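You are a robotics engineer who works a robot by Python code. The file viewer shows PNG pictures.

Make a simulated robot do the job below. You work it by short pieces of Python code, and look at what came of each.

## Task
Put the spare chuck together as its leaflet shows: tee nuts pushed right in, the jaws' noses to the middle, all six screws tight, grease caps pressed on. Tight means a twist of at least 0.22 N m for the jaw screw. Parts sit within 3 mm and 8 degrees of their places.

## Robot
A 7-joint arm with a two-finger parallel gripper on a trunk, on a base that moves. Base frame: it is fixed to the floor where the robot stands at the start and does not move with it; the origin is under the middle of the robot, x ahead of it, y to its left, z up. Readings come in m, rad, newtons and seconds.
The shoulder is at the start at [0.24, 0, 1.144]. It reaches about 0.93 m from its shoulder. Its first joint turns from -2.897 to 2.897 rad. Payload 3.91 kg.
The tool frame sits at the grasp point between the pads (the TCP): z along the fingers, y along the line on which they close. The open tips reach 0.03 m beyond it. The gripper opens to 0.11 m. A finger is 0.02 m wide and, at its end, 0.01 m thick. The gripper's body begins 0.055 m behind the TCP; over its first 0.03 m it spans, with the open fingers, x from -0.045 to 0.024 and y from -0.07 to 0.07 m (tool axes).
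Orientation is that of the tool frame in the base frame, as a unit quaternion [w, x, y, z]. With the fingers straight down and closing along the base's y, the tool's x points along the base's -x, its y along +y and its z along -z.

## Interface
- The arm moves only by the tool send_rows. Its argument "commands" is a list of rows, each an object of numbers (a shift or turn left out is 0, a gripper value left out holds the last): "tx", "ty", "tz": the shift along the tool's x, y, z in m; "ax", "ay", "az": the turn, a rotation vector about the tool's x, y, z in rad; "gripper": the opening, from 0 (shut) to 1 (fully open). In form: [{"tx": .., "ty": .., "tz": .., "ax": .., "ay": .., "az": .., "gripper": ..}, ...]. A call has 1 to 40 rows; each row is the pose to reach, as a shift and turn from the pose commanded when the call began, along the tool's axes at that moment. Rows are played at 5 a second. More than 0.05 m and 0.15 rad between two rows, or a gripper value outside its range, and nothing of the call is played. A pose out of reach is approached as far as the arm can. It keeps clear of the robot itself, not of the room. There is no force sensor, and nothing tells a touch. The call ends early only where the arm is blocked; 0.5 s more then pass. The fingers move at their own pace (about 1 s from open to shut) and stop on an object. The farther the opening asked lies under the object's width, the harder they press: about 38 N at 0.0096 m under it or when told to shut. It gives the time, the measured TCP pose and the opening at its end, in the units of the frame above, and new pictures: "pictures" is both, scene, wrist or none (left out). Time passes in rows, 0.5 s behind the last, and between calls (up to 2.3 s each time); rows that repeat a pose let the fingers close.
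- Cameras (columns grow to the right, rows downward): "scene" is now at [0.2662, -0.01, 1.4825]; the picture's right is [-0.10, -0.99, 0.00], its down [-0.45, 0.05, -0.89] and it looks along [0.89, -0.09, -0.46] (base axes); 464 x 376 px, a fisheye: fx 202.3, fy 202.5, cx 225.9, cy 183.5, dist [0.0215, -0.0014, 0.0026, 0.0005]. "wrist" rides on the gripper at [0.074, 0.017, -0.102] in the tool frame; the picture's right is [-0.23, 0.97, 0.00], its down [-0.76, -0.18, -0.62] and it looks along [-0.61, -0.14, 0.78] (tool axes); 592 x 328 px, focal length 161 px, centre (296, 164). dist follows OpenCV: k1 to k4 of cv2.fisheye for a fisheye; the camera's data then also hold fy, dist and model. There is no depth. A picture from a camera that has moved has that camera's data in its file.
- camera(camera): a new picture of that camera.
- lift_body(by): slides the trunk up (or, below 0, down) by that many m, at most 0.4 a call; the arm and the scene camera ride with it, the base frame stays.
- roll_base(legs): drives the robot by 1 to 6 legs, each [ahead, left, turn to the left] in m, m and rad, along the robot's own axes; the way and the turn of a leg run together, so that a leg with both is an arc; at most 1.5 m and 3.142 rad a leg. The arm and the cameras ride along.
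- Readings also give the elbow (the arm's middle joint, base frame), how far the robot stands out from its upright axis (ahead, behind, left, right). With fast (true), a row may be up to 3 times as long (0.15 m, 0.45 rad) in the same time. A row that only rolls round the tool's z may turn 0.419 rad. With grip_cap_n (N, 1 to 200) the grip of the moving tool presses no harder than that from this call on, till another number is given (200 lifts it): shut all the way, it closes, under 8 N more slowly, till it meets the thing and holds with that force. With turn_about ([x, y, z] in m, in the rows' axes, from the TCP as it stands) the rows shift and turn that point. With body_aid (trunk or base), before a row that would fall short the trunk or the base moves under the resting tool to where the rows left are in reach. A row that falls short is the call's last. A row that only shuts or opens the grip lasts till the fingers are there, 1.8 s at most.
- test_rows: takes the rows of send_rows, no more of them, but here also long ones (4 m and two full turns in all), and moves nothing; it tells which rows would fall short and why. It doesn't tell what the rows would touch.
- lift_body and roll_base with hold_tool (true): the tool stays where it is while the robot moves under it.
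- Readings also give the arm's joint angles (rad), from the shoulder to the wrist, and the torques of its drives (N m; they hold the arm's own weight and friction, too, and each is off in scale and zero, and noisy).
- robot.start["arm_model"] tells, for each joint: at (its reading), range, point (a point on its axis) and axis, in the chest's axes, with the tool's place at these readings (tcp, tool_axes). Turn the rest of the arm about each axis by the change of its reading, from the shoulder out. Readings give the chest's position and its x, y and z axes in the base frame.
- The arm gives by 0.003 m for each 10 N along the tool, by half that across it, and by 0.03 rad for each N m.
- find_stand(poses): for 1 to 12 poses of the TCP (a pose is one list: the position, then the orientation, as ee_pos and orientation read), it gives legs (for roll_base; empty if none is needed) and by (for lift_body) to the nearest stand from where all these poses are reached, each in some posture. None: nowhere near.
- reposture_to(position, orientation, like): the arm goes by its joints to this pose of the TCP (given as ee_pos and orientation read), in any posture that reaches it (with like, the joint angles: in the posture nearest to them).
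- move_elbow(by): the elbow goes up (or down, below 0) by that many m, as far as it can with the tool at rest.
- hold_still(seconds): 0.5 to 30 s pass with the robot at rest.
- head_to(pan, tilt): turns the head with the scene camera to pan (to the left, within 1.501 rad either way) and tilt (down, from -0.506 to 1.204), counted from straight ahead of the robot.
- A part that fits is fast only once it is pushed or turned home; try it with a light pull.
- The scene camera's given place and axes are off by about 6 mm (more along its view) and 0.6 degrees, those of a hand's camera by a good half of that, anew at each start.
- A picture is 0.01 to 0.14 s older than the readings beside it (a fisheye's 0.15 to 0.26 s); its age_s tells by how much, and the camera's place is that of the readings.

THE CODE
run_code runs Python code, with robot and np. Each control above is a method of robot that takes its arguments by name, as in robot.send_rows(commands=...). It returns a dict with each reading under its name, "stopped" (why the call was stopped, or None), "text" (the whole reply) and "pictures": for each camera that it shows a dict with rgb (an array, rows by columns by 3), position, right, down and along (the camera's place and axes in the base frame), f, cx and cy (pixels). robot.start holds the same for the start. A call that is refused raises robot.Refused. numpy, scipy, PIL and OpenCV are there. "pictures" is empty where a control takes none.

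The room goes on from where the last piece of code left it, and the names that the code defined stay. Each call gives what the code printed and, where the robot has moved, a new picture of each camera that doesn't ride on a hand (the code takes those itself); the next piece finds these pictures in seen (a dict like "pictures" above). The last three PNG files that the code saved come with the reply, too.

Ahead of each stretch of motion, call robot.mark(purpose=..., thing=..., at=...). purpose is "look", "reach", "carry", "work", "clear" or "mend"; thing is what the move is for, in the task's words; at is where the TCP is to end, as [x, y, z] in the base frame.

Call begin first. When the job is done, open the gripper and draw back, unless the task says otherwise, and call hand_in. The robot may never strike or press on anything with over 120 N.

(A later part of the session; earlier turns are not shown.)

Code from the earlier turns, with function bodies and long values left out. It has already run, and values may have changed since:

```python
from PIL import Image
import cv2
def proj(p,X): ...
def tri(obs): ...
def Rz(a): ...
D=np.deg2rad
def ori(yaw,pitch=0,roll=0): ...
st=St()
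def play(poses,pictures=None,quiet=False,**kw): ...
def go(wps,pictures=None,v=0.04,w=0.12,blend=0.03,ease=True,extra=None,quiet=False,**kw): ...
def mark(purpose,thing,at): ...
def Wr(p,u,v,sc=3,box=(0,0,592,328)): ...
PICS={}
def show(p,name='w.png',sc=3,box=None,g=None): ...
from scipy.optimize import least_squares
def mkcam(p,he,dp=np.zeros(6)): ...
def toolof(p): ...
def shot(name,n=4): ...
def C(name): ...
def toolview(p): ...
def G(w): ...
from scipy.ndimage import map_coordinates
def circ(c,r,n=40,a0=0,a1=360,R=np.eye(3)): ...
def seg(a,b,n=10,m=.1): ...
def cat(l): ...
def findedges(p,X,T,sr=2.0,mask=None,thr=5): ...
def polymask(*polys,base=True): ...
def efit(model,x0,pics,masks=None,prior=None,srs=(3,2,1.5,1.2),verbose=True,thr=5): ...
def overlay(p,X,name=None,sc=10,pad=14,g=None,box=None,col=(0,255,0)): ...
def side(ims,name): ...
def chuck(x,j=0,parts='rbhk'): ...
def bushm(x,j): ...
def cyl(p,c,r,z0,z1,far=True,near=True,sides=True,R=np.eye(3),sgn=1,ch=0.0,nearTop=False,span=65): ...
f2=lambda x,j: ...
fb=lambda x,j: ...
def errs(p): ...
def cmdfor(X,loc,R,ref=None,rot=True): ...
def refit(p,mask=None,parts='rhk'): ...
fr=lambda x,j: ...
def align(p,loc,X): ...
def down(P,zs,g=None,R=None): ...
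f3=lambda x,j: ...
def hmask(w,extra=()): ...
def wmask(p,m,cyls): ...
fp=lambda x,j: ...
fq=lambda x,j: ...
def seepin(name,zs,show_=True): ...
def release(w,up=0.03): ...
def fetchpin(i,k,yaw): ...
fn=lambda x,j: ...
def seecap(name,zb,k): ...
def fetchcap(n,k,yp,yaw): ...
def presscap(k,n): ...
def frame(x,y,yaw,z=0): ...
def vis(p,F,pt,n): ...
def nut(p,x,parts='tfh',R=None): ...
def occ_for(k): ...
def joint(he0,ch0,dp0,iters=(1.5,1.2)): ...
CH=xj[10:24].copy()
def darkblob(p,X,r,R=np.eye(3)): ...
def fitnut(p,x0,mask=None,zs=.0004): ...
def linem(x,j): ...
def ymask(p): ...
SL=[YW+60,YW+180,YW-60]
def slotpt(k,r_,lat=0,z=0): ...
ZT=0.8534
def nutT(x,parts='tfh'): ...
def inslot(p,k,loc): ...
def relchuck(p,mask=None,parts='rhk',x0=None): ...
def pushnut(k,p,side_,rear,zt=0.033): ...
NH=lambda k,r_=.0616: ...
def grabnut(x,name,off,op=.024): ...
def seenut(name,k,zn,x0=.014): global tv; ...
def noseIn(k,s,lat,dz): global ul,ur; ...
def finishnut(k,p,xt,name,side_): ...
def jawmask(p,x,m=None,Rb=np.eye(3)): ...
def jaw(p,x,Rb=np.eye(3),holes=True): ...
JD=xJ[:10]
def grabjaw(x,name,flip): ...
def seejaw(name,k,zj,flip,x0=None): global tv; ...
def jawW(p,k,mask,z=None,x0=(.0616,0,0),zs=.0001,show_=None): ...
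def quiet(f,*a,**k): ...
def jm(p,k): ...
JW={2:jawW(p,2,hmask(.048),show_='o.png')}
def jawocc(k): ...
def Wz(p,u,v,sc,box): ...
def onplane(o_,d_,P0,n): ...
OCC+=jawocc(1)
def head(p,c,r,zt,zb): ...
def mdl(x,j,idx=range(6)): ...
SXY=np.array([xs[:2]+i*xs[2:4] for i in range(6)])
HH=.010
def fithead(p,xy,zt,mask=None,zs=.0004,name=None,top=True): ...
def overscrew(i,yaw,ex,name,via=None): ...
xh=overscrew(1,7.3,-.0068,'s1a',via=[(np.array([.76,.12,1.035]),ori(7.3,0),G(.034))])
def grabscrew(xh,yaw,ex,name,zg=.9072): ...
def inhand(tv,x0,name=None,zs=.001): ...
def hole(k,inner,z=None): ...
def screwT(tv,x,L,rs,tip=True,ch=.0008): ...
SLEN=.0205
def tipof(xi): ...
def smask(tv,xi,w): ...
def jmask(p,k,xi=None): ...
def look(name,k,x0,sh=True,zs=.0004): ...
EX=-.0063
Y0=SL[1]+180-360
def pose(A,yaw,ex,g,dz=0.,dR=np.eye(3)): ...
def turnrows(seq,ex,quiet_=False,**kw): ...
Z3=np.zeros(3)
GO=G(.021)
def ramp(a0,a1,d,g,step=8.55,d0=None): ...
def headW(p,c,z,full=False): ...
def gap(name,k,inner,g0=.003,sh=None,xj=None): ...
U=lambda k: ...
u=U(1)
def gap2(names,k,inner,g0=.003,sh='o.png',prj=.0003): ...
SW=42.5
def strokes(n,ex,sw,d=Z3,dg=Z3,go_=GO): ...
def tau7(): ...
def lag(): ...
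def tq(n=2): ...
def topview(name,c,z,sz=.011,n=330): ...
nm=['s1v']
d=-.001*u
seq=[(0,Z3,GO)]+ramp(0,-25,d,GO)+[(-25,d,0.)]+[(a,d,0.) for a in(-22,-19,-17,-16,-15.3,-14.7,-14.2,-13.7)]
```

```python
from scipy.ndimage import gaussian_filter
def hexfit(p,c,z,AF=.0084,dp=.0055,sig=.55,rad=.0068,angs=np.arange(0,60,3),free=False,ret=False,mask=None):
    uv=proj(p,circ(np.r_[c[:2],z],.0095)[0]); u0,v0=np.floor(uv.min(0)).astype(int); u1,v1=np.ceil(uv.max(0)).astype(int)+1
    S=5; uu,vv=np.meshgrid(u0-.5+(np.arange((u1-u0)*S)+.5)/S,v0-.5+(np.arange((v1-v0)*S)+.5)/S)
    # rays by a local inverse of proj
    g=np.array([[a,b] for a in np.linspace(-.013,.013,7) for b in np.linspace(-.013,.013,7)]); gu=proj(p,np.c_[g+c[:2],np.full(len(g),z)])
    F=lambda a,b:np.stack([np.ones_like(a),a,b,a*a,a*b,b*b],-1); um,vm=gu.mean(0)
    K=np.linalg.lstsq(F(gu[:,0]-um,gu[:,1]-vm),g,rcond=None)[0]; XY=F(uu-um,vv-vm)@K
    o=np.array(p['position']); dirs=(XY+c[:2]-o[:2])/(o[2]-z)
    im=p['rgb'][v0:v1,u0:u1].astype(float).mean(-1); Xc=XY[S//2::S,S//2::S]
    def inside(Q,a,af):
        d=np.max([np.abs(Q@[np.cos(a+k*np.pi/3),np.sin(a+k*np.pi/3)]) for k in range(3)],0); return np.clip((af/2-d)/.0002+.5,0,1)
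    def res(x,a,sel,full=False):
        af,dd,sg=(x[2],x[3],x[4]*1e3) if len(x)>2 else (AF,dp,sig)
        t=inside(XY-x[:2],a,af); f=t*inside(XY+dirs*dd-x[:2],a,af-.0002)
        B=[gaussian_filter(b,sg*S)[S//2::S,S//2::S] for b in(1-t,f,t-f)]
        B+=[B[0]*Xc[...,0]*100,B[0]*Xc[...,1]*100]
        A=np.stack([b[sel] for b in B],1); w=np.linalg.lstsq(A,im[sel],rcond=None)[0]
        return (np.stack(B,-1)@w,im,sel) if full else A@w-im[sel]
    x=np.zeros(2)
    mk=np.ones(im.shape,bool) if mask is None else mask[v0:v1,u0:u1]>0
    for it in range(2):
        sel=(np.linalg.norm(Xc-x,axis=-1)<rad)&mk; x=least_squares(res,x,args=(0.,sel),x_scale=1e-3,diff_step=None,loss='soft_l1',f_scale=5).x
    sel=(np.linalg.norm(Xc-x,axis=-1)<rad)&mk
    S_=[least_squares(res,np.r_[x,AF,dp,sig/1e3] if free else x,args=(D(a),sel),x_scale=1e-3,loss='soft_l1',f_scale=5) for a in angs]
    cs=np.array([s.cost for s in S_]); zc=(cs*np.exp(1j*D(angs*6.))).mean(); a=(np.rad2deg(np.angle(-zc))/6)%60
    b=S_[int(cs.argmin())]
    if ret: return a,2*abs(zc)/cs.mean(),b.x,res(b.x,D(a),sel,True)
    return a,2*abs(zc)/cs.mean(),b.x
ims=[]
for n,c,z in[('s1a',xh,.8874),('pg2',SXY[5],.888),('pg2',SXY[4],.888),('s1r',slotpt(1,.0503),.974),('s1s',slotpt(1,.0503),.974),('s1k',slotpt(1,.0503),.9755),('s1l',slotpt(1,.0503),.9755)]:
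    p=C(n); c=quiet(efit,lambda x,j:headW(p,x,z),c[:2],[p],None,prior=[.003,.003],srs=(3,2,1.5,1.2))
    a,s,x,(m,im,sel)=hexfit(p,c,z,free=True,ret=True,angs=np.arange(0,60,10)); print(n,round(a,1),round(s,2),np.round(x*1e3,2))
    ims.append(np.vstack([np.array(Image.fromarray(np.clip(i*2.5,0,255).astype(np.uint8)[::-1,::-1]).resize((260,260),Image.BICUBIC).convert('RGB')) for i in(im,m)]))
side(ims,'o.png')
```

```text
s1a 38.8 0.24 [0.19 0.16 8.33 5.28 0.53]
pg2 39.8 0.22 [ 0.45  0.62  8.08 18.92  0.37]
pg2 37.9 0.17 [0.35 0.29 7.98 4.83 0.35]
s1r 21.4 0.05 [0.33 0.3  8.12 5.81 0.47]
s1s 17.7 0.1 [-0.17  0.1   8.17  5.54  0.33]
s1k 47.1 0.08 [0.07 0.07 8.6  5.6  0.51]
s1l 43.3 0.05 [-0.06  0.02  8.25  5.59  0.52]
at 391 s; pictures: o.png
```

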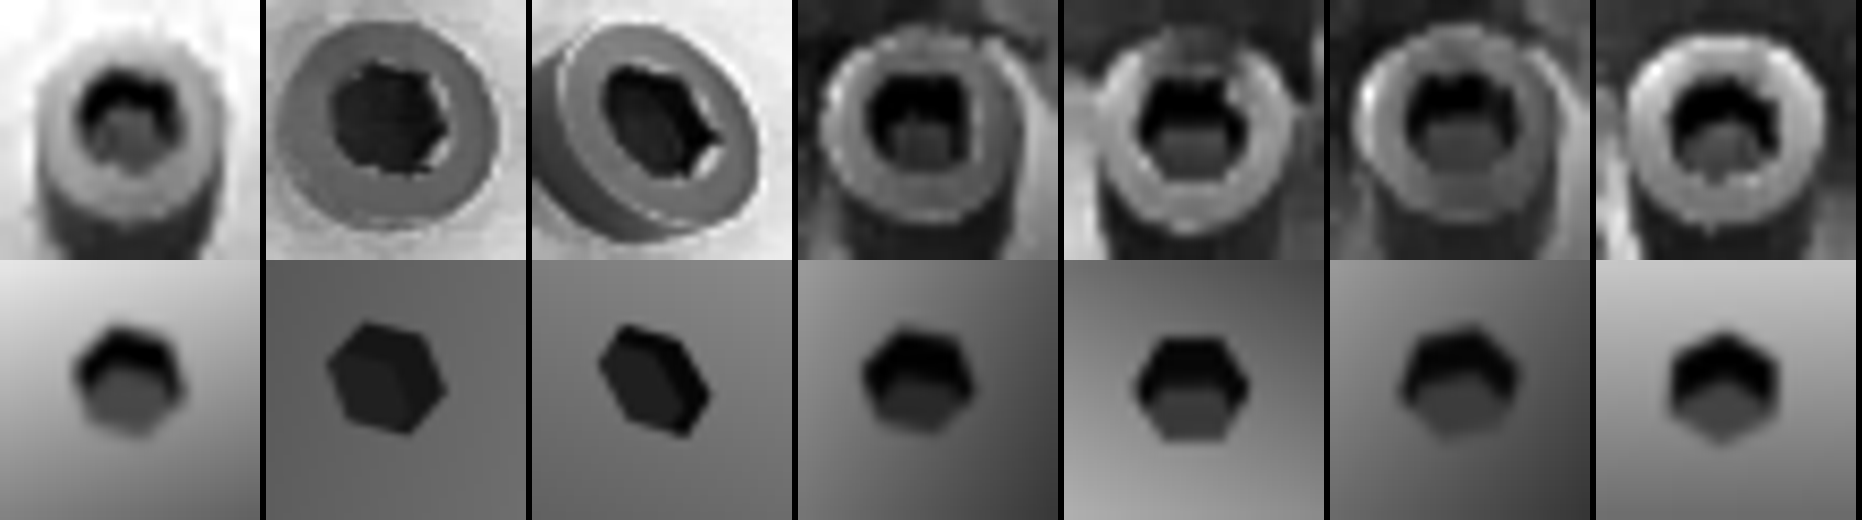

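```python
quiet(shot,'s1x',8)
def hexang(n,c,z,**kw):
    p=C(n); c=quiet(efit,lambda x,j:headW(p,x,z),c[:2],[p],None,prior=[.003,.003],srs=(3,2,1.5,1.2))
    m=None
    if p['gw']<.02:
        m=polymask(); tc=toolview(p)
        pts=np.array([[x,-(p['gw']/2+y)+.0008,z_] for x in(-.01,.0105) for y,z_ in[(0,.03),(.01,.03),(.02,-.04),(0,-.04)]])
        pts[:,1]*=-1; pts[:,1]+=.0003
        cv2.fillConvexPoly(m,cv2.convexHull(np.round(proj(tc,pts)).astype(np.int32)),0)
    return hexfit(p,c,z,AF=.00825,dp=.0055,sig=.48,angs=np.arange(0,60,6),mask=m,rad=.0064,**kw)
for n in ['s1e','s1f','s1g','s1h','s1i','s1j','s1k','s1l','s1m','s1n','s1o','s1p','s1q','s1r','s1s','s1t','s1u','s1v','s1w0','s1w1','s1w2','s1x']:
    z=.975 if n<'s1r' else .9735 if n<'s1t' else .971
    a,s,x=hexang(n,slotpt(1,.0503),z); print(n,'hex %.1f'%a,'conf %.2f'%s,np.round(x*1e3,1),'gw',PICS[n]['gw'])
for n in['s1w0','s1w1','s1w2','s1x']: gap(n,1,True,-.002)
```

```text
s1e hex 29.0 conf 0.10 [0.6 0.6] gw 0.0145
s1f hex 0.4 conf 0.06 [0.4 0.4] gw 0.015
s1g hex 50.1 conf 0.17 [0.  0.1] gw 0.015
s1h hex 49.0 conf 0.09 [ 0.2 -0. ] gw 0.0152
s1i hex 46.5 conf 0.05 [-0.8 -0.9] gw 0.0152
s1j hex 33.1 conf 0.26 [0.4 0.6] gw 0.0149
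s1k hex 46.2 conf 0.09 [0.3 0. ] gw 0.0233
s1l hex 42.4 conf 0.07 [-0.1  0.1] gw 0.0233
s1m hex 52.5 conf 0.05 [0.2 0.6] gw 0.0131
s1n hex 8.8 conf 0.02 [0.3 0.2] gw 0.0231
s1o hex 13.9 conf 0.06 [-0.1  0.2] gw 0.0231
s1p hex 10.4 conf 0.19 [-0.1  0.3] gw 0.0152
s1q hex 12.0 conf 0.19 [-0.2  0.5] gw 0.0151
s1r hex 22.3 conf 0.06 [0.3 0.3] gw 0.0232
s1s hex 17.1 conf 0.11 [-0.2  0.1] gw 0.0232
s1t hex 0.0 conf 0.12 [0.6 0.1] gw 0.0132
s1u hex 21.2 conf 0.07 [-0.1  0.1] gw 0.0149
s1v hex 8.4 conf 0.07 [ 0.4 -0.1] gw 0.0133
s1w0 hex 26.6 conf 0.15 [1.  0.2] gw 0.0132
s1w1 hex 3.2 conf 0.12 [0.3 0.2] gw 0.0133
s1w2 hex 7.1 conf 0.16 [0.1 0.9] gw 0.0133
s1x hex 56.4 conf 0.02 [ 0.2 -0.2] gw 0.0141
s1w0 gap mm -2.45 lat 0.85 jaw [62.85 -0.08 -6.84] tcp z 0.9923 axis in tool [-6.17  0.68 23.52]
s1w1 gap mm -2.26 lat 1.02 jaw [62.8   0.1  -9.29] tcp z 0.993 axis in tool [-5.48  0.53 23.98]
s1w2 gap mm -2.67 lat 1.12 jaw [62.86 -0.08 -7.29] tcp z 0.9928 axis in tool [-5.26  0.75 24.28]
s1x gap mm -2.05 lat 0.66 jaw [62.82  0.09 -4.8 ] tcp z 0.9932 axis in tool [-4.69  0.32 24.03]
at 391 s; pictures: none, as the robot has not moved
```

```python
z0=st.r['ee_pos'][2]; print(z0,st.r['joint torques'])
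r=turnrows([(0,[0,0,z],0.) for z in(.004,.008,.011)],EX)
st.r=robot.hold_still(seconds=.5); print(st.r['time'],st.r['ee_pos'],st.r['joint torques'],st.r['grip_width'])
p=shot('s1y'); gap('s1y',1,True,-.002,'o.png');
```

```text
0.9938 [-1.28, 8.94, 9.47, 0.35, 0.5, 0.69, -0.11]
t 392.3 pos [0.6942 0.0131 1.0039] err mm [-1.5  1.5 -0.8] rot err deg [-0.12 -0.23  0.26] grip 0.0 stopped None
   q [1.682, 1.47, -1.389, 2.272, 1.607, -1.773, 0.726] tau [-0.3, 9.44, 9.66, -0.2, 0.11, -0.09, -0.07] elbow [0.4056, -0.1882, 1.1317]
392.8 [0.6956, 0.014, 1.0037] [0.66, 9.23, 9.53, -0.4, 0.05, 0.03, -0.06] 0.0
s1y tcp(cam) [0.6952 0.0138 1.0035] minus cmd mm [-0.5  2.2 -1.2] deg [-0.06 -0.18  0.35]
s1y gap mm -2.57 lat 0.70 jaw [62.95  0.01 -2.8 ] tcp z 1.0036 axis in tool [-4.8  -0.65 34.99]
at 393 s; pictures: scene, o.png
```

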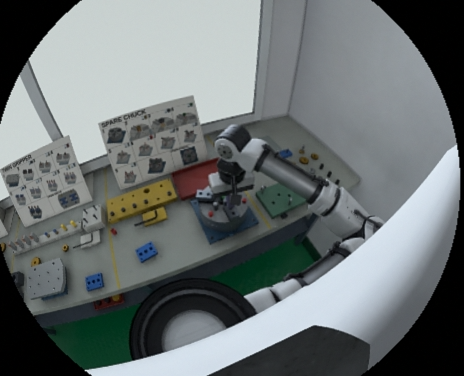

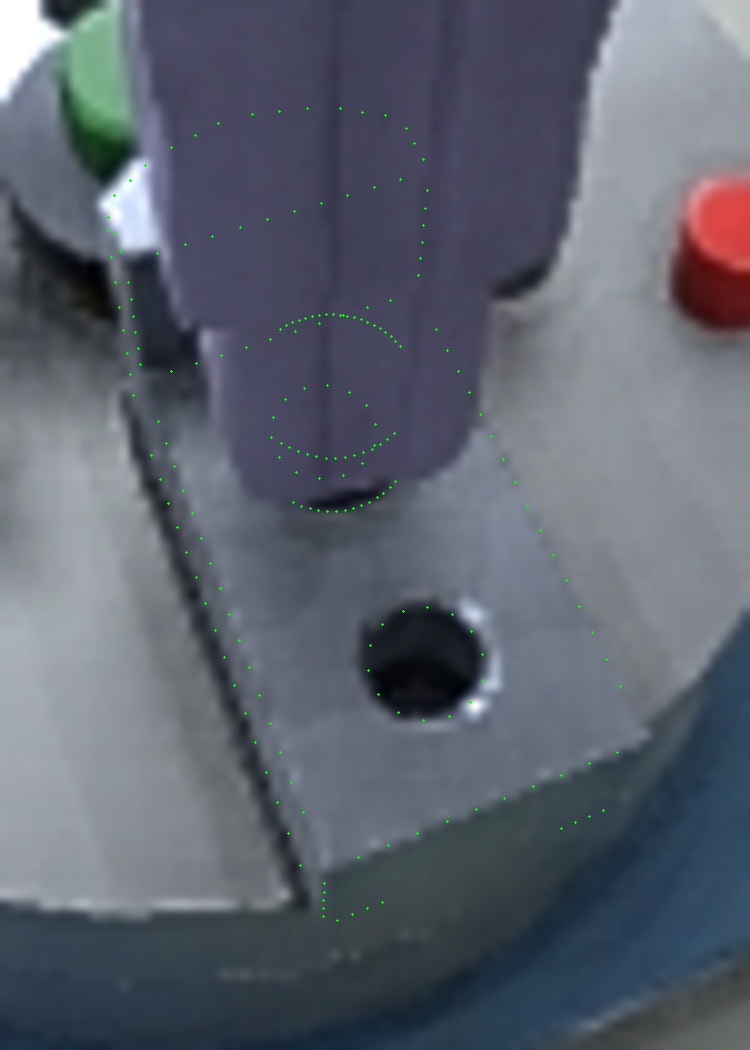

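```python
KP=np.array([[.783,.351,.865],[.792,.26,.865],[.827,.265,.865]])
good=[]
for n in PICS:
    p=C(n); 
    if ((KP-p['position'])@p['along']).min()<.02: continue
    uv=proj(p,KP); m=hmask(p['gw'])
    if (uv[:,0].min()>3 and uv[:,0].max()<588 and uv[:,1].min()>3 and uv[:,1].max()<324) and all(m[int(v),int(u_)] for u_,v in uv):
        good.append((n,round(np.linalg.norm(uv[0]-uv[1])),np.round(p['position'],3).tolist()))
for g_ in sorted(good,key=lambda t:-t[1])[:25]: print(g_)
show(C('s1a'),'w.png'); show(C('s1b'),'w2.png')
```

```text
Traceback (most recent call last):
  File "code140", line 6, in <module>
    uv=proj(p,KP); m=hmask(p['gw'])
                           ~^^^^^^
KeyError: 'gw'
at 393 s; pictures: none, as the robot has not moved
```

```python
good=[]
for n in PICS:
    p=C(n); 
    if ((KP-p['position'])@p['along']).min()<.02: continue
    uv=proj(p,KP); m=hmask(p.get('gw',.04))
    if (uv[:,0].min()>3 and uv[:,0].max()<588 and uv[:,1].min()>3 and uv[:,1].max()<324) and all(m[int(v),int(u_)] for u_,v in uv):
        good.append((n,round(np.linalg.norm(uv[0]-uv[1])),np.round(p['position'],3).tolist()))
for g_ in sorted(good,key=lambda t:-t[1])[:40]: print(g_)
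show(C('s1a'),'w.png'); show(C('s1b'),'w2.png')
```

```text
('kc2', 96, [0.75, 0.037, 1.093])
('p2', 87, [0.722, 0.035, 1.096])
('s1x', 82, [0.626, 0.031, 1.088])
('c0', 77, [0.678, 0.039, 1.135])
('s1y', 77, [0.625, 0.034, 1.099])
('f4', 68, [0.622, 0.021, 1.076])
('f5', 68, [0.623, 0.021, 1.074])
('f3', 66, [0.623, 0.022, 1.083])
('s1e', 65, [0.624, 0.02, 1.091])
('a0', 64, [0.561, 0.385, 1.134])
('s1d', 62, [0.624, 0.022, 1.101])
('n0', 61, [0.901, 0.544, 1.025])
('s1c', 60, [0.623, 0.022, 1.111])
('f6', 58, [0.623, 0.022, 1.126])
at 393 s; pictures: w.png, w2.png
```

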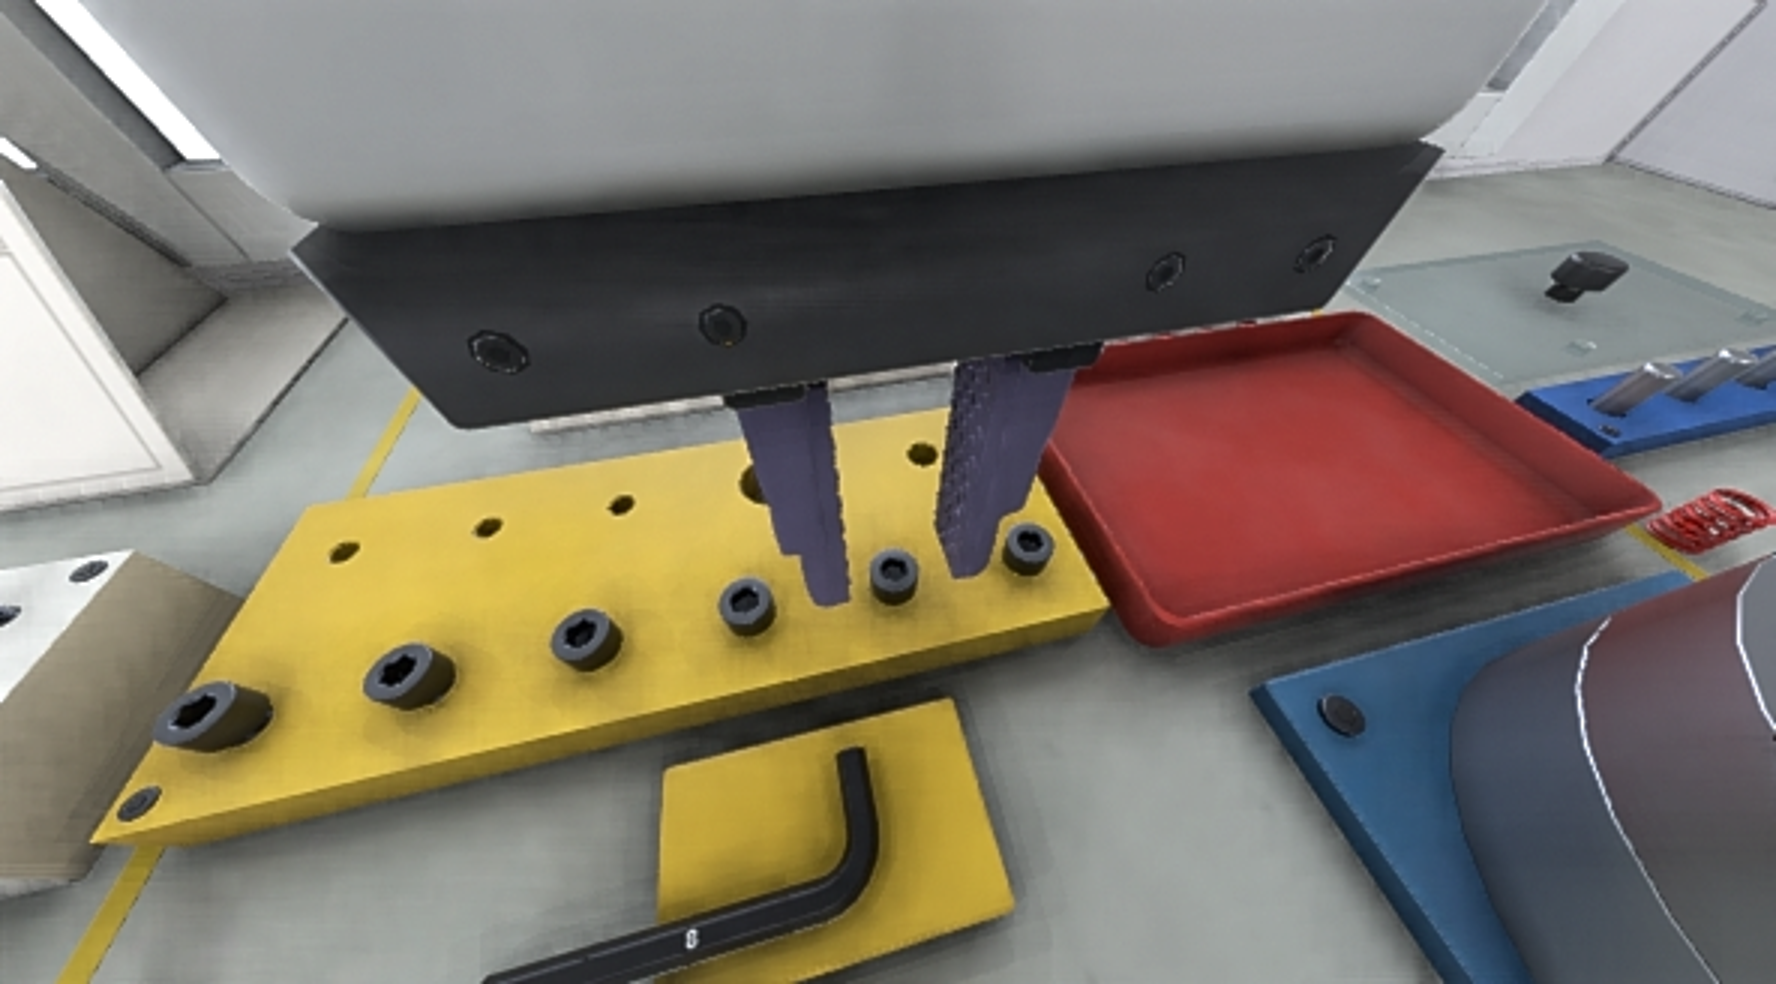

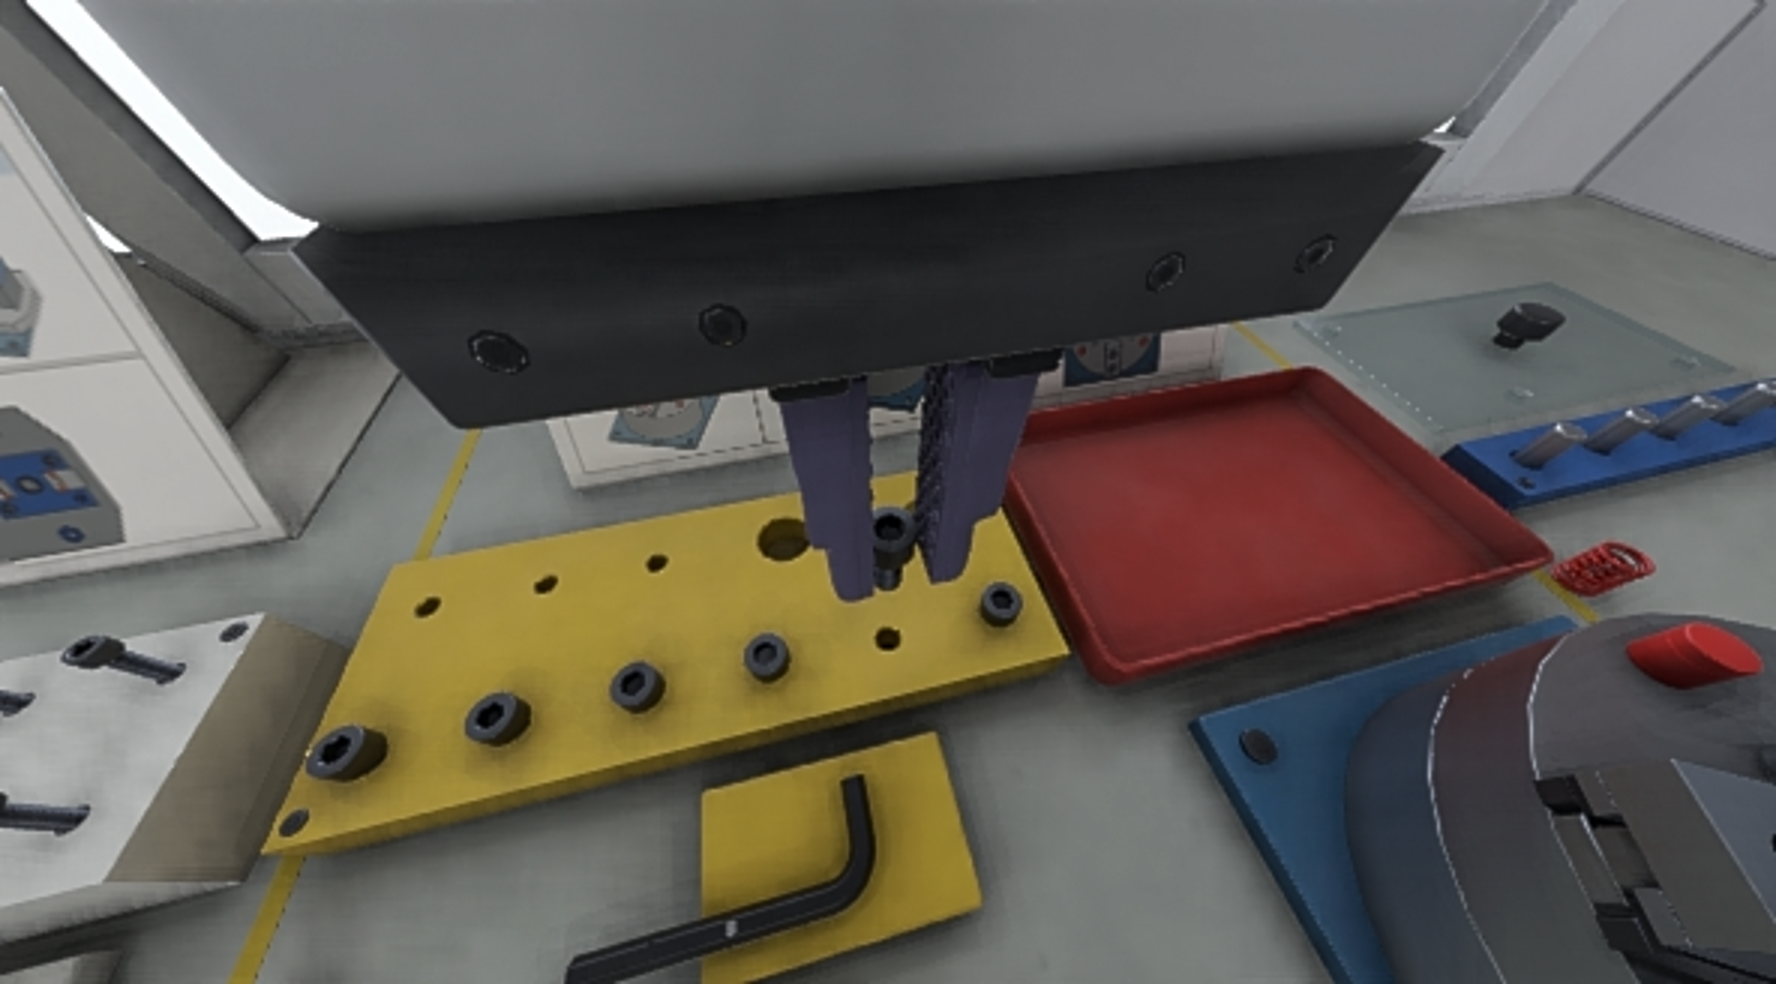

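```python
def T3(**kw):
    X,e=tri([Wr(C(n),*uv) for n,uv in kw.items()]); print(np.round(X,4),np.round(np.array(e)*1e3,1)); return X
print('short end'); E_=T3(s1a=(850,749),s1b=(853,777),f6=(482,523),a0=(1343,617),p0=(1205,886),pg2=(1660,840))
print('long tip'); T_=T3(s1b=(567,971),f6=(289,598),a0=(1171,583))
print('label'); T3(s1a=(691,938),s1b=(731,928),f6=(381,579),a0=(1259,622))
print('block'); B_=[T3(s1a=(950,698),s1b=(934,732),f6=(548,510),a0=(1408,647),p0=(1268,822),pg2=(1687,767)),
T3(s1a=(665,770),s1b=(703,793),f6=(397,536),a0=(1239,570),p0=(1026,898),pg2=(1422,868)),
T3(s1a=(1013,908),s1b=(981,905),f6=(541,567),a0=(1407,722)),
T3(f6=(366,607),a0=(1218,632))]
def keymodel(p,x,Rb=np.eye(3),rb=.0105,parts='lsb'):
    "x: corner xyz, yaw of the short leg, long, short, AF; long leg along local +y"
    R=Rb@Rz(x[3]); K=np.array(x[:3]); L1,L2,AF=x[4:7]; rc=AF/np.sqrt(3); c=R.T@(np.array(p['position'])-K); E=[]
    ang=D(np.arange(6)*60.)
    def sil(c0,t):
        n=np.array([-t[1],t[0],0]); V=[c0+rc*(np.cos(a)*n+np.sin(a)*np.array([0,0,1.])) for a in ang]
        w=np.cross(t,c0-c); w/=np.linalg.norm(w); d=(c0-c)-((c0-c)@t)*t; d/=np.linalg.norm(d)
        s=[((v-c)@w)/((v-c)@d) for v in V]; return V[int(np.argmax(s))],V[int(np.argmin(s))],V
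    X=[];T=[]
    def add(c0,t):
        a,b,_=sil(np.array(c0),np.array(t)); X.extend([a,b]); T.extend([t,t])
    if 'l' in parts:
        for y in np.linspace(.016,L1-.004,24): add([0,y,0],[0,1.,0])
    if 's' in parts:
        for xx in np.linspace(.016,L2-.003,8): add([xx,0,0],[1.,0,0])
    rb=x[7] if len(x)>7 else rb
    if 'b' in parts:
        for a in D(np.linspace(15,75,5)): add([rb-rb*np.sin(a),rb-rb*np.cos(a),0],[np.cos(a),-np.sin(a),0])
    for pt,c0,t in(('l',[0,L1,0],[0,1.,0]),('s',[L2,0,0],[1.,0,0])):
        if pt not in parts: continue
        c0=np.array(c0);t=np.array(t); V=sil(c0,t)[2]; front=(c-c0)@t>0
        for i in range(6):
            a,b=V[i],V[(i+1)%6]; m=(a+b)/2; vis=(c-m)@(m-c0)>0
            if vis!=front:
                for f_ in(.3,.7): X.append(a+f_*(b-a)); T.append((b-a)/np.linalg.norm(b-a))
                
    return K+np.array(X)@R.T,np.array(T)@R.T
```

```text
short end
[0.8274 0.2628 0.8691] [1.9 1.7 1.4 2.8 0.4 0.1]
long tip
[0.7836 0.3496 0.8699] [0.7 1.  1.5]
label
[0.7898 0.3015 0.872 ] [1.3 0.8 1.  0.8]
block
[0.8401 0.2293 0.8624] [1.2 1.6 1.  1.5 0.5 1. ]
[0.8284 0.318  0.8618] [1.4 1.1 2.  1.5 2.5 1. ]
[0.7898 0.222  0.8629] [2.4 3.9 6.5 2.8]
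[0.7788 0.3143 0.8594] [1.3 1.3]
at 393 s; pictures: none, as the robot has not moved
```

```python
nm=['s1a','s1b','f6','a0','kc2','n0','p0','c0']; ps=[C(n) for n in nm]
ms=[hmask(p.get('gw',.04)) for p in ps]
def blockm(p,b):
    R=Rz(b[3]); c=np.array(b[:3]); V=[c+R@[sx*b[4]/2,sy*b[5]/2,0] for sx,sy in((1,-1),(1,1),(-1,1),(-1,-1))]
    cam=np.array(p['position']); E=[]
    for i in range(4):
        a,d=V[i],V[(i+1)%4]; m=(a+d)/2; n=m-c
        E.append(seg(a,d,10))
        if (cam-m)@n/np.linalg.norm(n)>.05: E.append(seg(np.r_[a[:2],ZT],np.r_[d[:2],ZT],10))
    return cat(E)
n=len(ps)
def f(x,j):
    sh=x[14+3*j:17+3*j]; p=dict(ps[j]); 
    X,T=cat([keymodel(p,x[:8]),blockm(p,x[8:14])]); return X+sh,T
x0=np.r_[.7945,.2585,.867,D(7.3),.092,.034,.008,.0105, .807,.270,.862,D(7.3),.055,.09,np.zeros(3*n)]
x=efit(f,x0,ps,ms,prior=[.003,.003,.003,.05,.005,.005,.0005,.003,.005,.005,.003,.03,.01,.01]+[.0007]*(3*n),srs=(5,4,3,2,1.5,1.2))
KX=x[:8].copy(); BX=x[8:14].copy()
side([overlay(ps[j],f(x,j)[0],None,sc=s_,pad=6) for j,s_ in((0,4),(1,5))],'o.png')
side([overlay(ps[j],f(x,j)[0],None,sc=s_,pad=6) for j,s_ in((2,7),(3,7),(4,5))],'o2.png')
```

```text
fit [795.32, 258.12, 868.61, 129.59, 90.36, 31.15, 7.45, 13.03, 807.25, 269.69, 863.65, 130.52, 53.52, 89.4, 0.6, -1.13, -0.15, -0.67, 0.63, -0.23, 0.07, -0.0, 0.62, 0.67, 0.85, -2.85, -0.97, -1.25, 1.32, 0.71, 0.51, -2.34, 0.81, 0.22, -1.0, -1.17, 0.14, 1.31] 
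  sd [0.26, 0.26, 0.09, 0.69, 0.14, 0.07, 0.02, 0.14, 0.26, 0.26, 0.1, 1.06, 0.08, 0.11, 0.25, 0.26, 0.23, 0.26, 0.26, 0.28, 0.32, 0.38, 0.35, 0.38, 0.3, 0.37, 0.26, 0.37, 0.33, 0.29, 0.42, 0.24, 0.27, 0.32, 0.39, 0.28, 0.36, 0.35] n [102, 112, 143, 139, 140, 137, 42, 145] rms 0.75
at 393 s; pictures: o.png, o2.png
```

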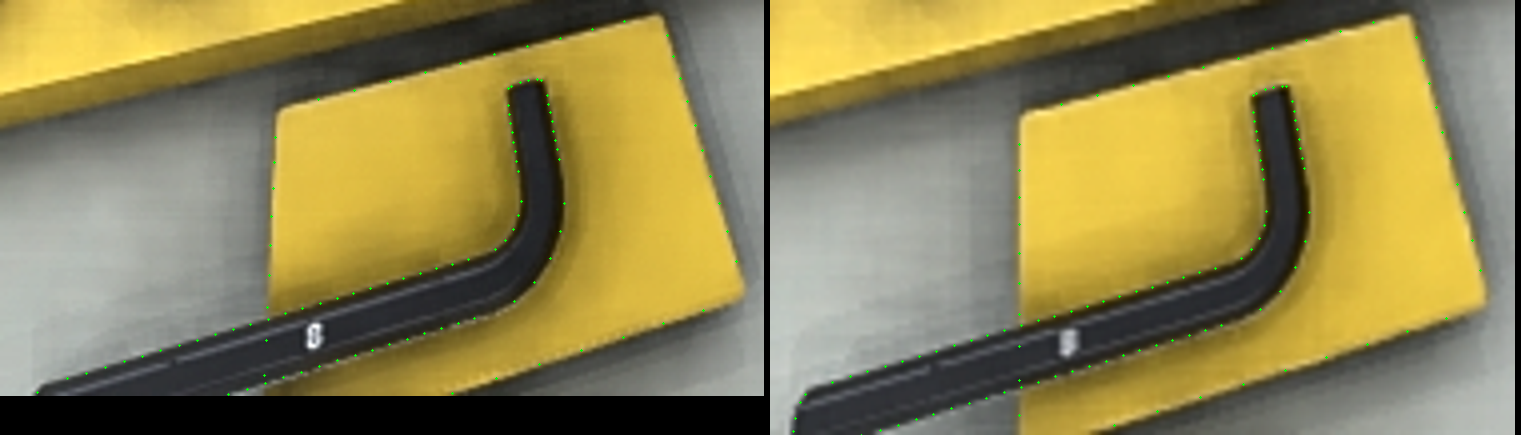

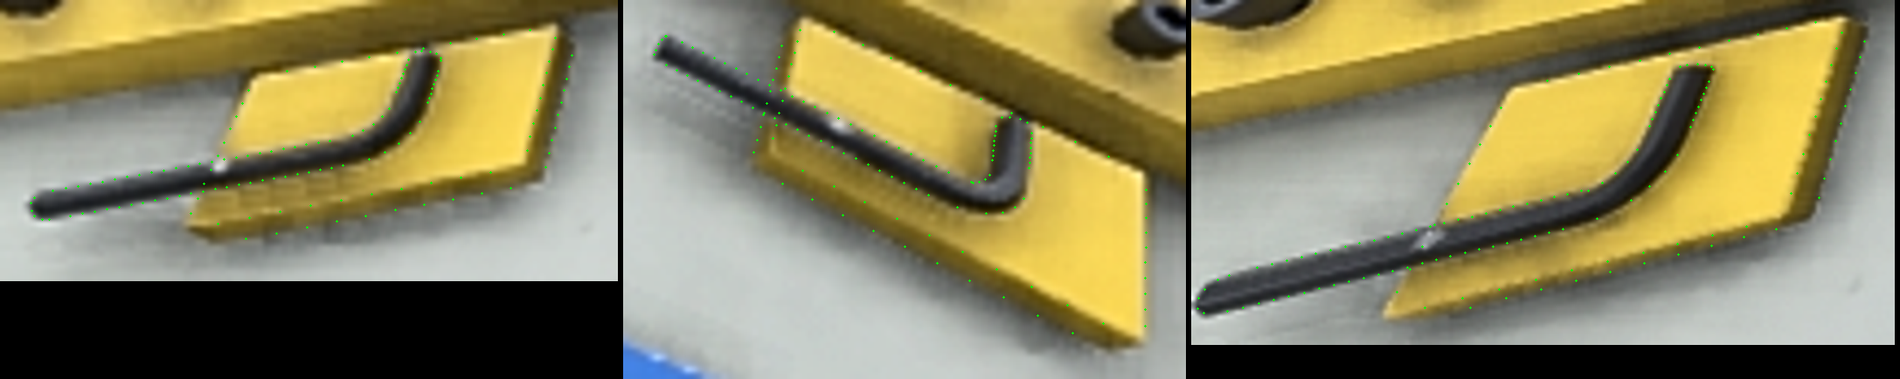

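```python
SCR=[(1,True)]; JW[1]=np.array([.0628,0,-.006,0])
def fetch(i,yaw,ex,name,via):
    xh=overscrew(i,yaw,ex,name,via)
    p=grabscrew(xh,yaw,ex,name,zg=.9075); tv=toolview(p)
    xi=efit(lambda x,j:screwT(tv,x,SLEN,.005,False),[ex,.0002,p['tcp'][2]-.8874,0],[tv],None,prior=[.002,.0004,.0002,.004],srs=(2.5,2,1.5,1.2))
    overlay(tv,screwT(tv,xi,SLEN,.005,False)[0],'o2.png',sc=12,pad=14)
    return xi
P=st.p.copy(); yw=Y0+54
xi=fetch(2,yw,-.0065,'s2a',[(P+[0,0,.03],st.R,G(.01)),(np.array([.76,.14,1.04]),ori(30,0),G(.028))])
```

```text
t 395.8 pos [0.865  0.288  0.9322] err mm [-0.5  2.   0.2] rot err deg [-0.06  0.1   0.16] grip 0.028 stopped None
   q [0.771, 1.494, -1.588, 1.751, 1.492, -1.567, 0.037] tau [0.25, 11.92, 11.56, 0.41, -0.01, -0.01, -0.01] elbow [0.6727, -0.023, 1.1396]
s2a tcp(cam) [0.8646 0.289  0.9311] minus cmd mm [-0.9  3.  -0.9] deg [0.17 0.09 0.2 ]
fit [868.0, 292.82, 886.99] 
  sd [0.13, 0.14, 0.33] n [58] rms 0.64
t 397.8 pos [0.8655 0.2848 0.9105] err mm [-0.7  1.   2.1] rot err deg [ 0.05 -0.39 -0.21] grip 0.0132 stopped None
   q [0.775, 1.463, -1.616, 1.745, 1.449, -1.545, 0.038] tau [0.62, 10.4, 8.92, 0.17, -0.06, 0.35, -0.06] elbow [0.6726, -0.02, 1.1281]
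s2ag tcp(cam) [0.8655 0.2866 0.9096] minus cmd mm [-0.7  2.8  1.2] deg [ 0.06 -0.36 -0.17]
fit [-6.53, -0.31, 22.19, 0.53] 
  sd [0.13, 0.09, 0.19, 3.73] n [55] rms 0.88
at 398 s; pictures: scene, o.png, o2.png
```

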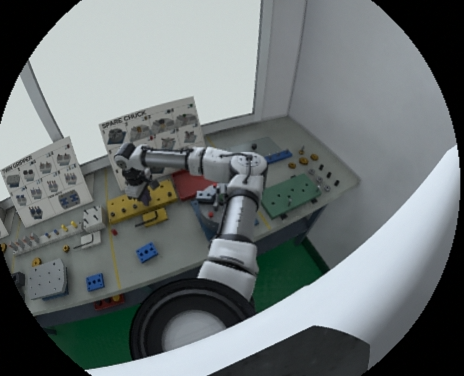

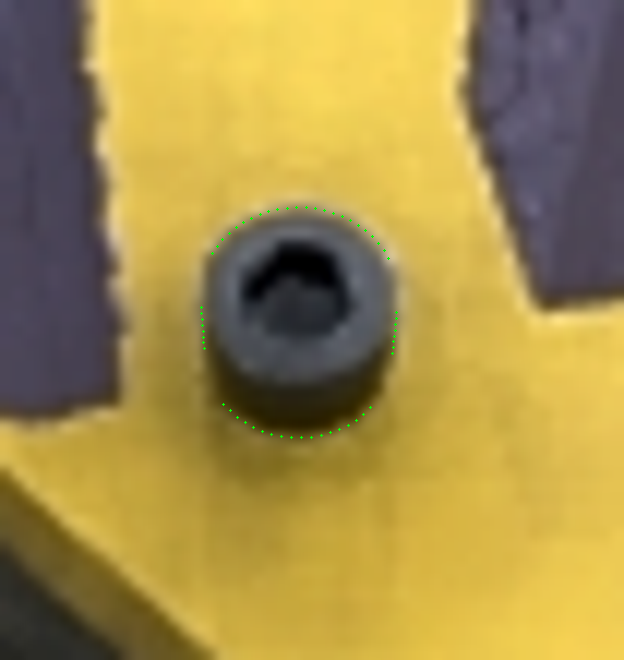

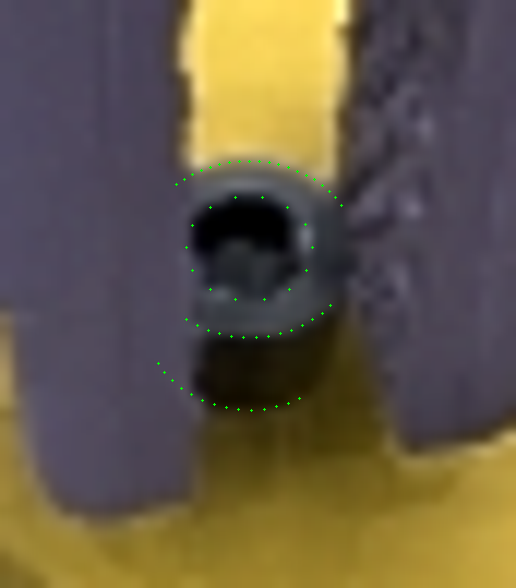

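```python
def heads(k=None,g=.006): return [(hole(kk,inn),.0095,CH[8]+JD[3],CH[8]+JD[3]+HH+g) for kk,inn in SCR if k is None or kk==k]
def jmask(p,k,xi=None): return wmask(p,jm(p,k),OCC+heads())
def aim(name,k,inner,xi,sh='o.png'):
    p=shot(name); tv=toolview(p)
    xi=quiet(efit,lambda x,j:screwT(tv,x,SLEN,.005,False),xi,[tv],None,prior=[.002,.0004,.0001,.004],srs=(2.5,2,1.5,1.2))
    sm=smask(tv,xi,p['gw']); p=quiet(refit,p,jmask(p,k)&sm,'rk')
    xw=jawW(p,k,wmask(p,sm,heads(k)),z=0,x0=JW[k][:3],zs=.0001); s=-1 if inner else 1
    Hs=np.r_[slotpt(k,xw[0]+s*JD[5],xw[1]+s*xw[2]*JD[5])[:2],CH[8]+JD[3]]
    T=p['tcp']+p['R']@tipof(xi); print('head in tool',np.round(xi*1e3,1),'true-cmd',np.round((p['tcp']-p['cmd'][0])*1e3,1),'hole-tip mm',np.round((Hs-T)*1e3,2))
    if sh: overlay(p,np.vstack([jaw(p,np.r_[slotpt(k,xw[0],xw[1])[:2],D(SL[k])+xw[2],CH[8],JD])[0],screwT(tv,xi,SLEN,.005)[0]@p['R'].T+p['tcp']]),sh,sc=10,pad=12)
    return Hs-T,xi,xw,p
def carry(k,inner,yaw,xi,via):
    H=hole(k,inner); R=ori(yaw,0); P=H+[0,0,.0045]-R@tipof(xi)
    mark('carry','screw',P-[0,0,.02])
    e=np.array(st.r['ee_pos'])-st.p; P0=st.p+[e[0]*.6,e[1]*.6,0]; R0=st.R
    go([(np.r_[P0[:2],.915],R0,0.,.008),(np.r_[P0[:2],.96],R0,0.,.025)]+via+[(P+[0,0,.04],R,0.),(P,R,0.,.025)],blend=.02)
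carry(1,False,yw,xi,[(np.array([.81,.22,1.04]),ori(yw,0),0.)])
d,xi,xw,p=aim('s2c',1,False,xi)
```

```text
t 401.2 pos [0.6735 0.0044 1.0161] err mm [ 0.3  0.8 -2.3] rot err deg [0.1  0.06 0.  ] grip 0.0133 stopped None
   q [1.777, 1.625, -1.407, 2.313, 1.723, -1.655, -0.396] tau [0.54, 8.94, 9.62, -1.14, 0.03, 0.03, -0.01] elbow [0.3714, -0.1916, 1.1839]
s2c tcp(cam) [0.6739 0.0057 1.0164] minus cmd mm [ 0.6  2.2 -2. ] deg [-0.04 -0.05  0.1 ]
fit [62.47, 0.58, -17.11, 0.01] 
  sd [0.13, 0.12, 8.58, 0.1] n [25] rms 0.59
head in tool [-6.7 -0.6 22.2 -0.3] true-cmd [ 0.3  1.2 -2.1] hole-tip mm [-0.3  -1.45 -2.41]
at 401 s; pictures: scene, o.png
```

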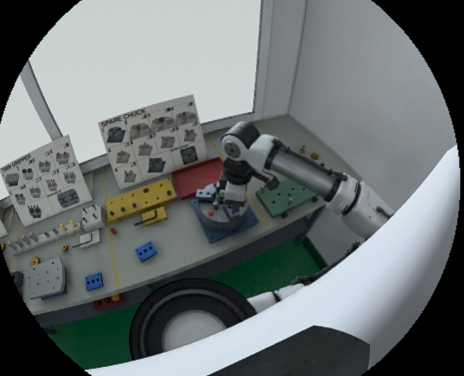

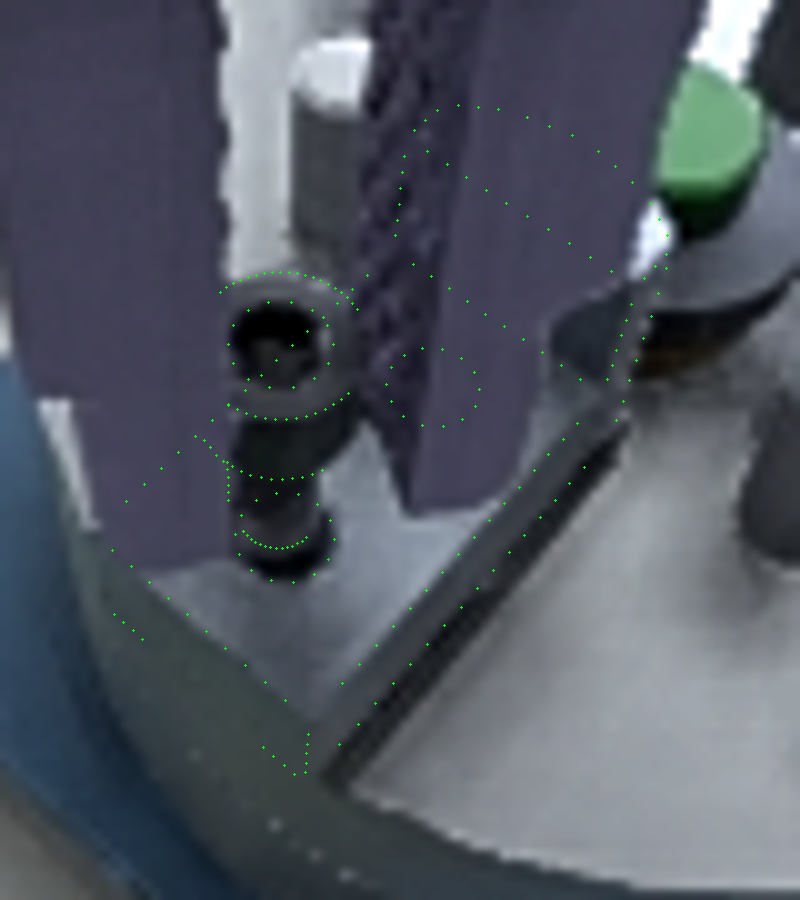

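```python
def enter(d,depth=.005):
    P=st.p+[d[0],d[1],0]; z=st.p[2]+d[2]
    r=play(down(P,[st.p[2]-.0003,z,z-depth],0.)); return r
r=enter(d)
d,xi,xw,p=aim('s2d',1,False,xi)
```

```text
t 402.9 pos [0.673  0.0025 1.0095] err mm [ 0.1  0.4 -1.5] rot err deg [0.1  0.06 0.  ] grip 0.0133 stopped None
   q [1.778, 1.614, -1.422, 2.314, 1.705, -1.649, -0.4] tau [0.09, 9.4, 9.69, -1.29, 0.12, -0.09, -0.01] elbow [0.3714, -0.1949, 1.182]
s2d tcp(cam) [0.673  0.0046 1.0102] minus cmd mm [ 0.   2.5 -0.9] deg [-0.04  0.    0.2 ]
fit [62.87, 0.38, -19.92, 0.0] 
  sd [0.19, 0.18, 13.48, 0.1] n [14] rms 0.82
head in tool [-6.5 -0.2 22.2  1.9] true-cmd [ 0.6  1.5 -0.7] hole-tip mm [-0.18 -0.22  3.6 ]
at 403 s; pictures: scene, o.png
```

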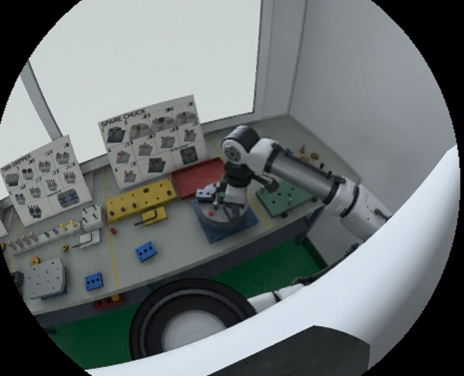

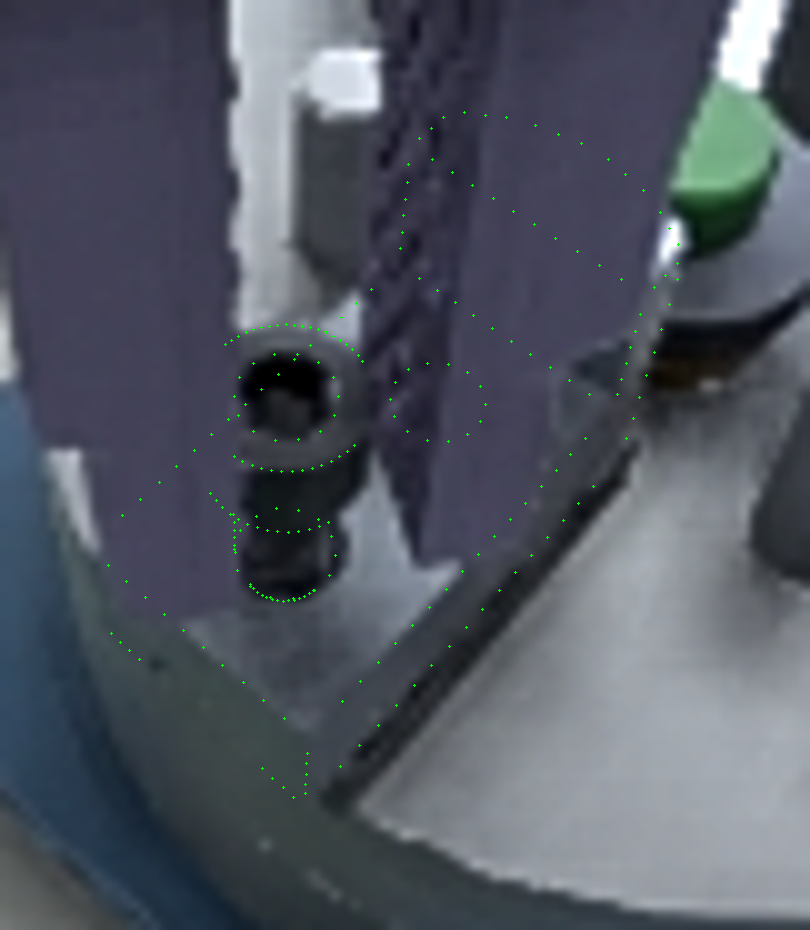

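```python
def start(xi,sw,push=.0025,ez=-.0008):
    zc=.9757+xi[2]-push-ez; dz=zc-st.p[2]; ex=xi[0]
    mark('work','screw',st.p+[0,0,dz])
    seq=[(0,[0,0,dz*f],0.) for f in(.45,.8,1)]+ramp(0,sw,[0,0,dz],0.)
    return turnrows(seq,ex)
r=start(xi,108)
p,x,xw=look('s2e',1,xi,zs=.00005)
```

```text
t 406.5 pos [0.6697 0.0133 0.9982] err mm [-1.9  0.7  2. ] rot err deg [ 0.06 -0.15  0.15] grip 0.0133 stopped None
   q [1.775, 1.689, -1.492, 2.34, 1.709, -1.543, 1.508] tau [-0.21, 8.66, 7.14, -1.56, -0.18, 0.46, 0.0] elbow [0.372, -0.1919, 1.2068]
s2e tcp(cam) [0.6713 0.0138 0.9968] minus cmd mm [-0.3  1.2  0.6] deg [ 0.17 -0.12  0.18]
 tcp true [0.6713 0.0129 0.9966] -cmd [-0.3  0.3  0.4] head in tool [-6.5 -0.4 22.2 -3.8] 
 head in slot [76.35  1.02 42.94] gap under head 3.16 jaw [62.4 -0.1  7.7  0.1]
at 406 s; pictures: scene, o.png
```

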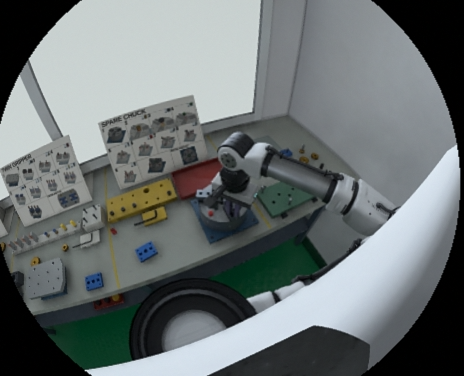

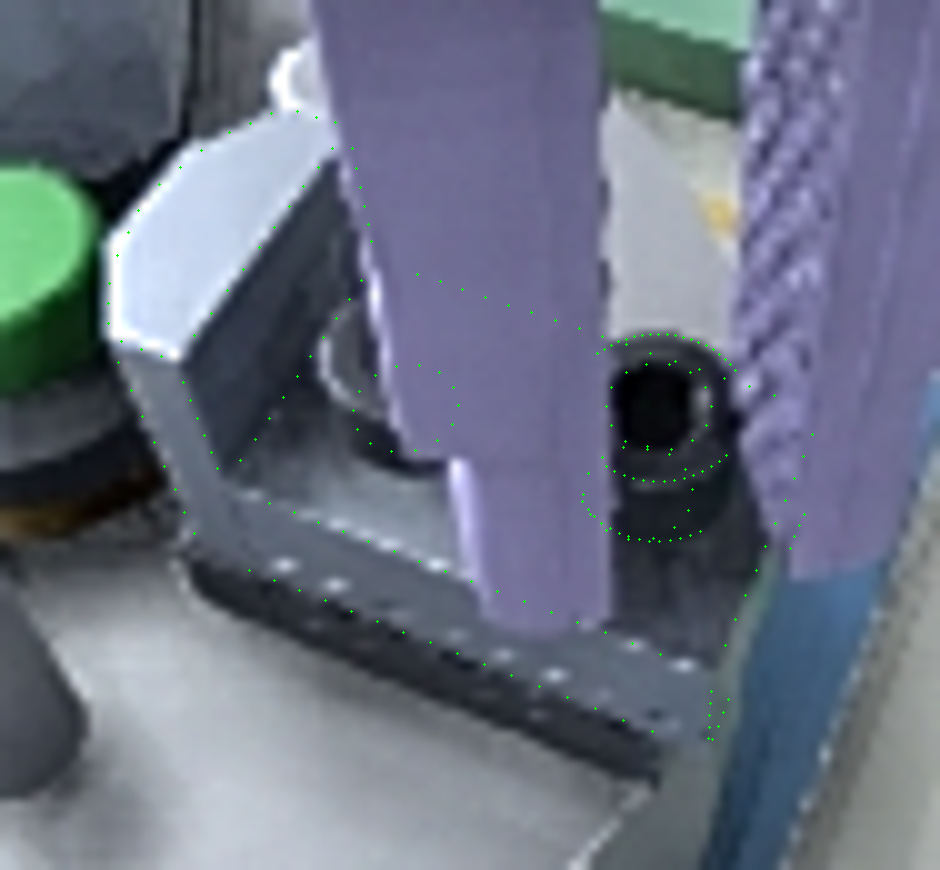

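```python
def pull(ex,dz=.0055):
    z0=st.r['ee_pos'][2]; r=turnrows([(0,[0,0,dz],0.)],ex); print('rose mm',round((r['ee_pos'][2]-z0)*1e3,1),'tau3',r['joint torques'][2]); return r
r=pull(xi[0])
```

```text
t 407.0 pos [0.6698 0.0132 0.9983] err mm [-1.8  0.6 -3.4] rot err deg [ 0.11 -0.05 -0.  ] grip 0.0133 stopped None
   q [1.777, 1.689, -1.489, 2.342, 1.714, -1.545, 1.511] tau [0.66, 9.58, 12.26, -1.54, 0.02, 0.07, -0.04] elbow [0.372, -0.1919, 1.2068]
rose mm 0.1 tau3 12.26
at 407 s; pictures: scene
```

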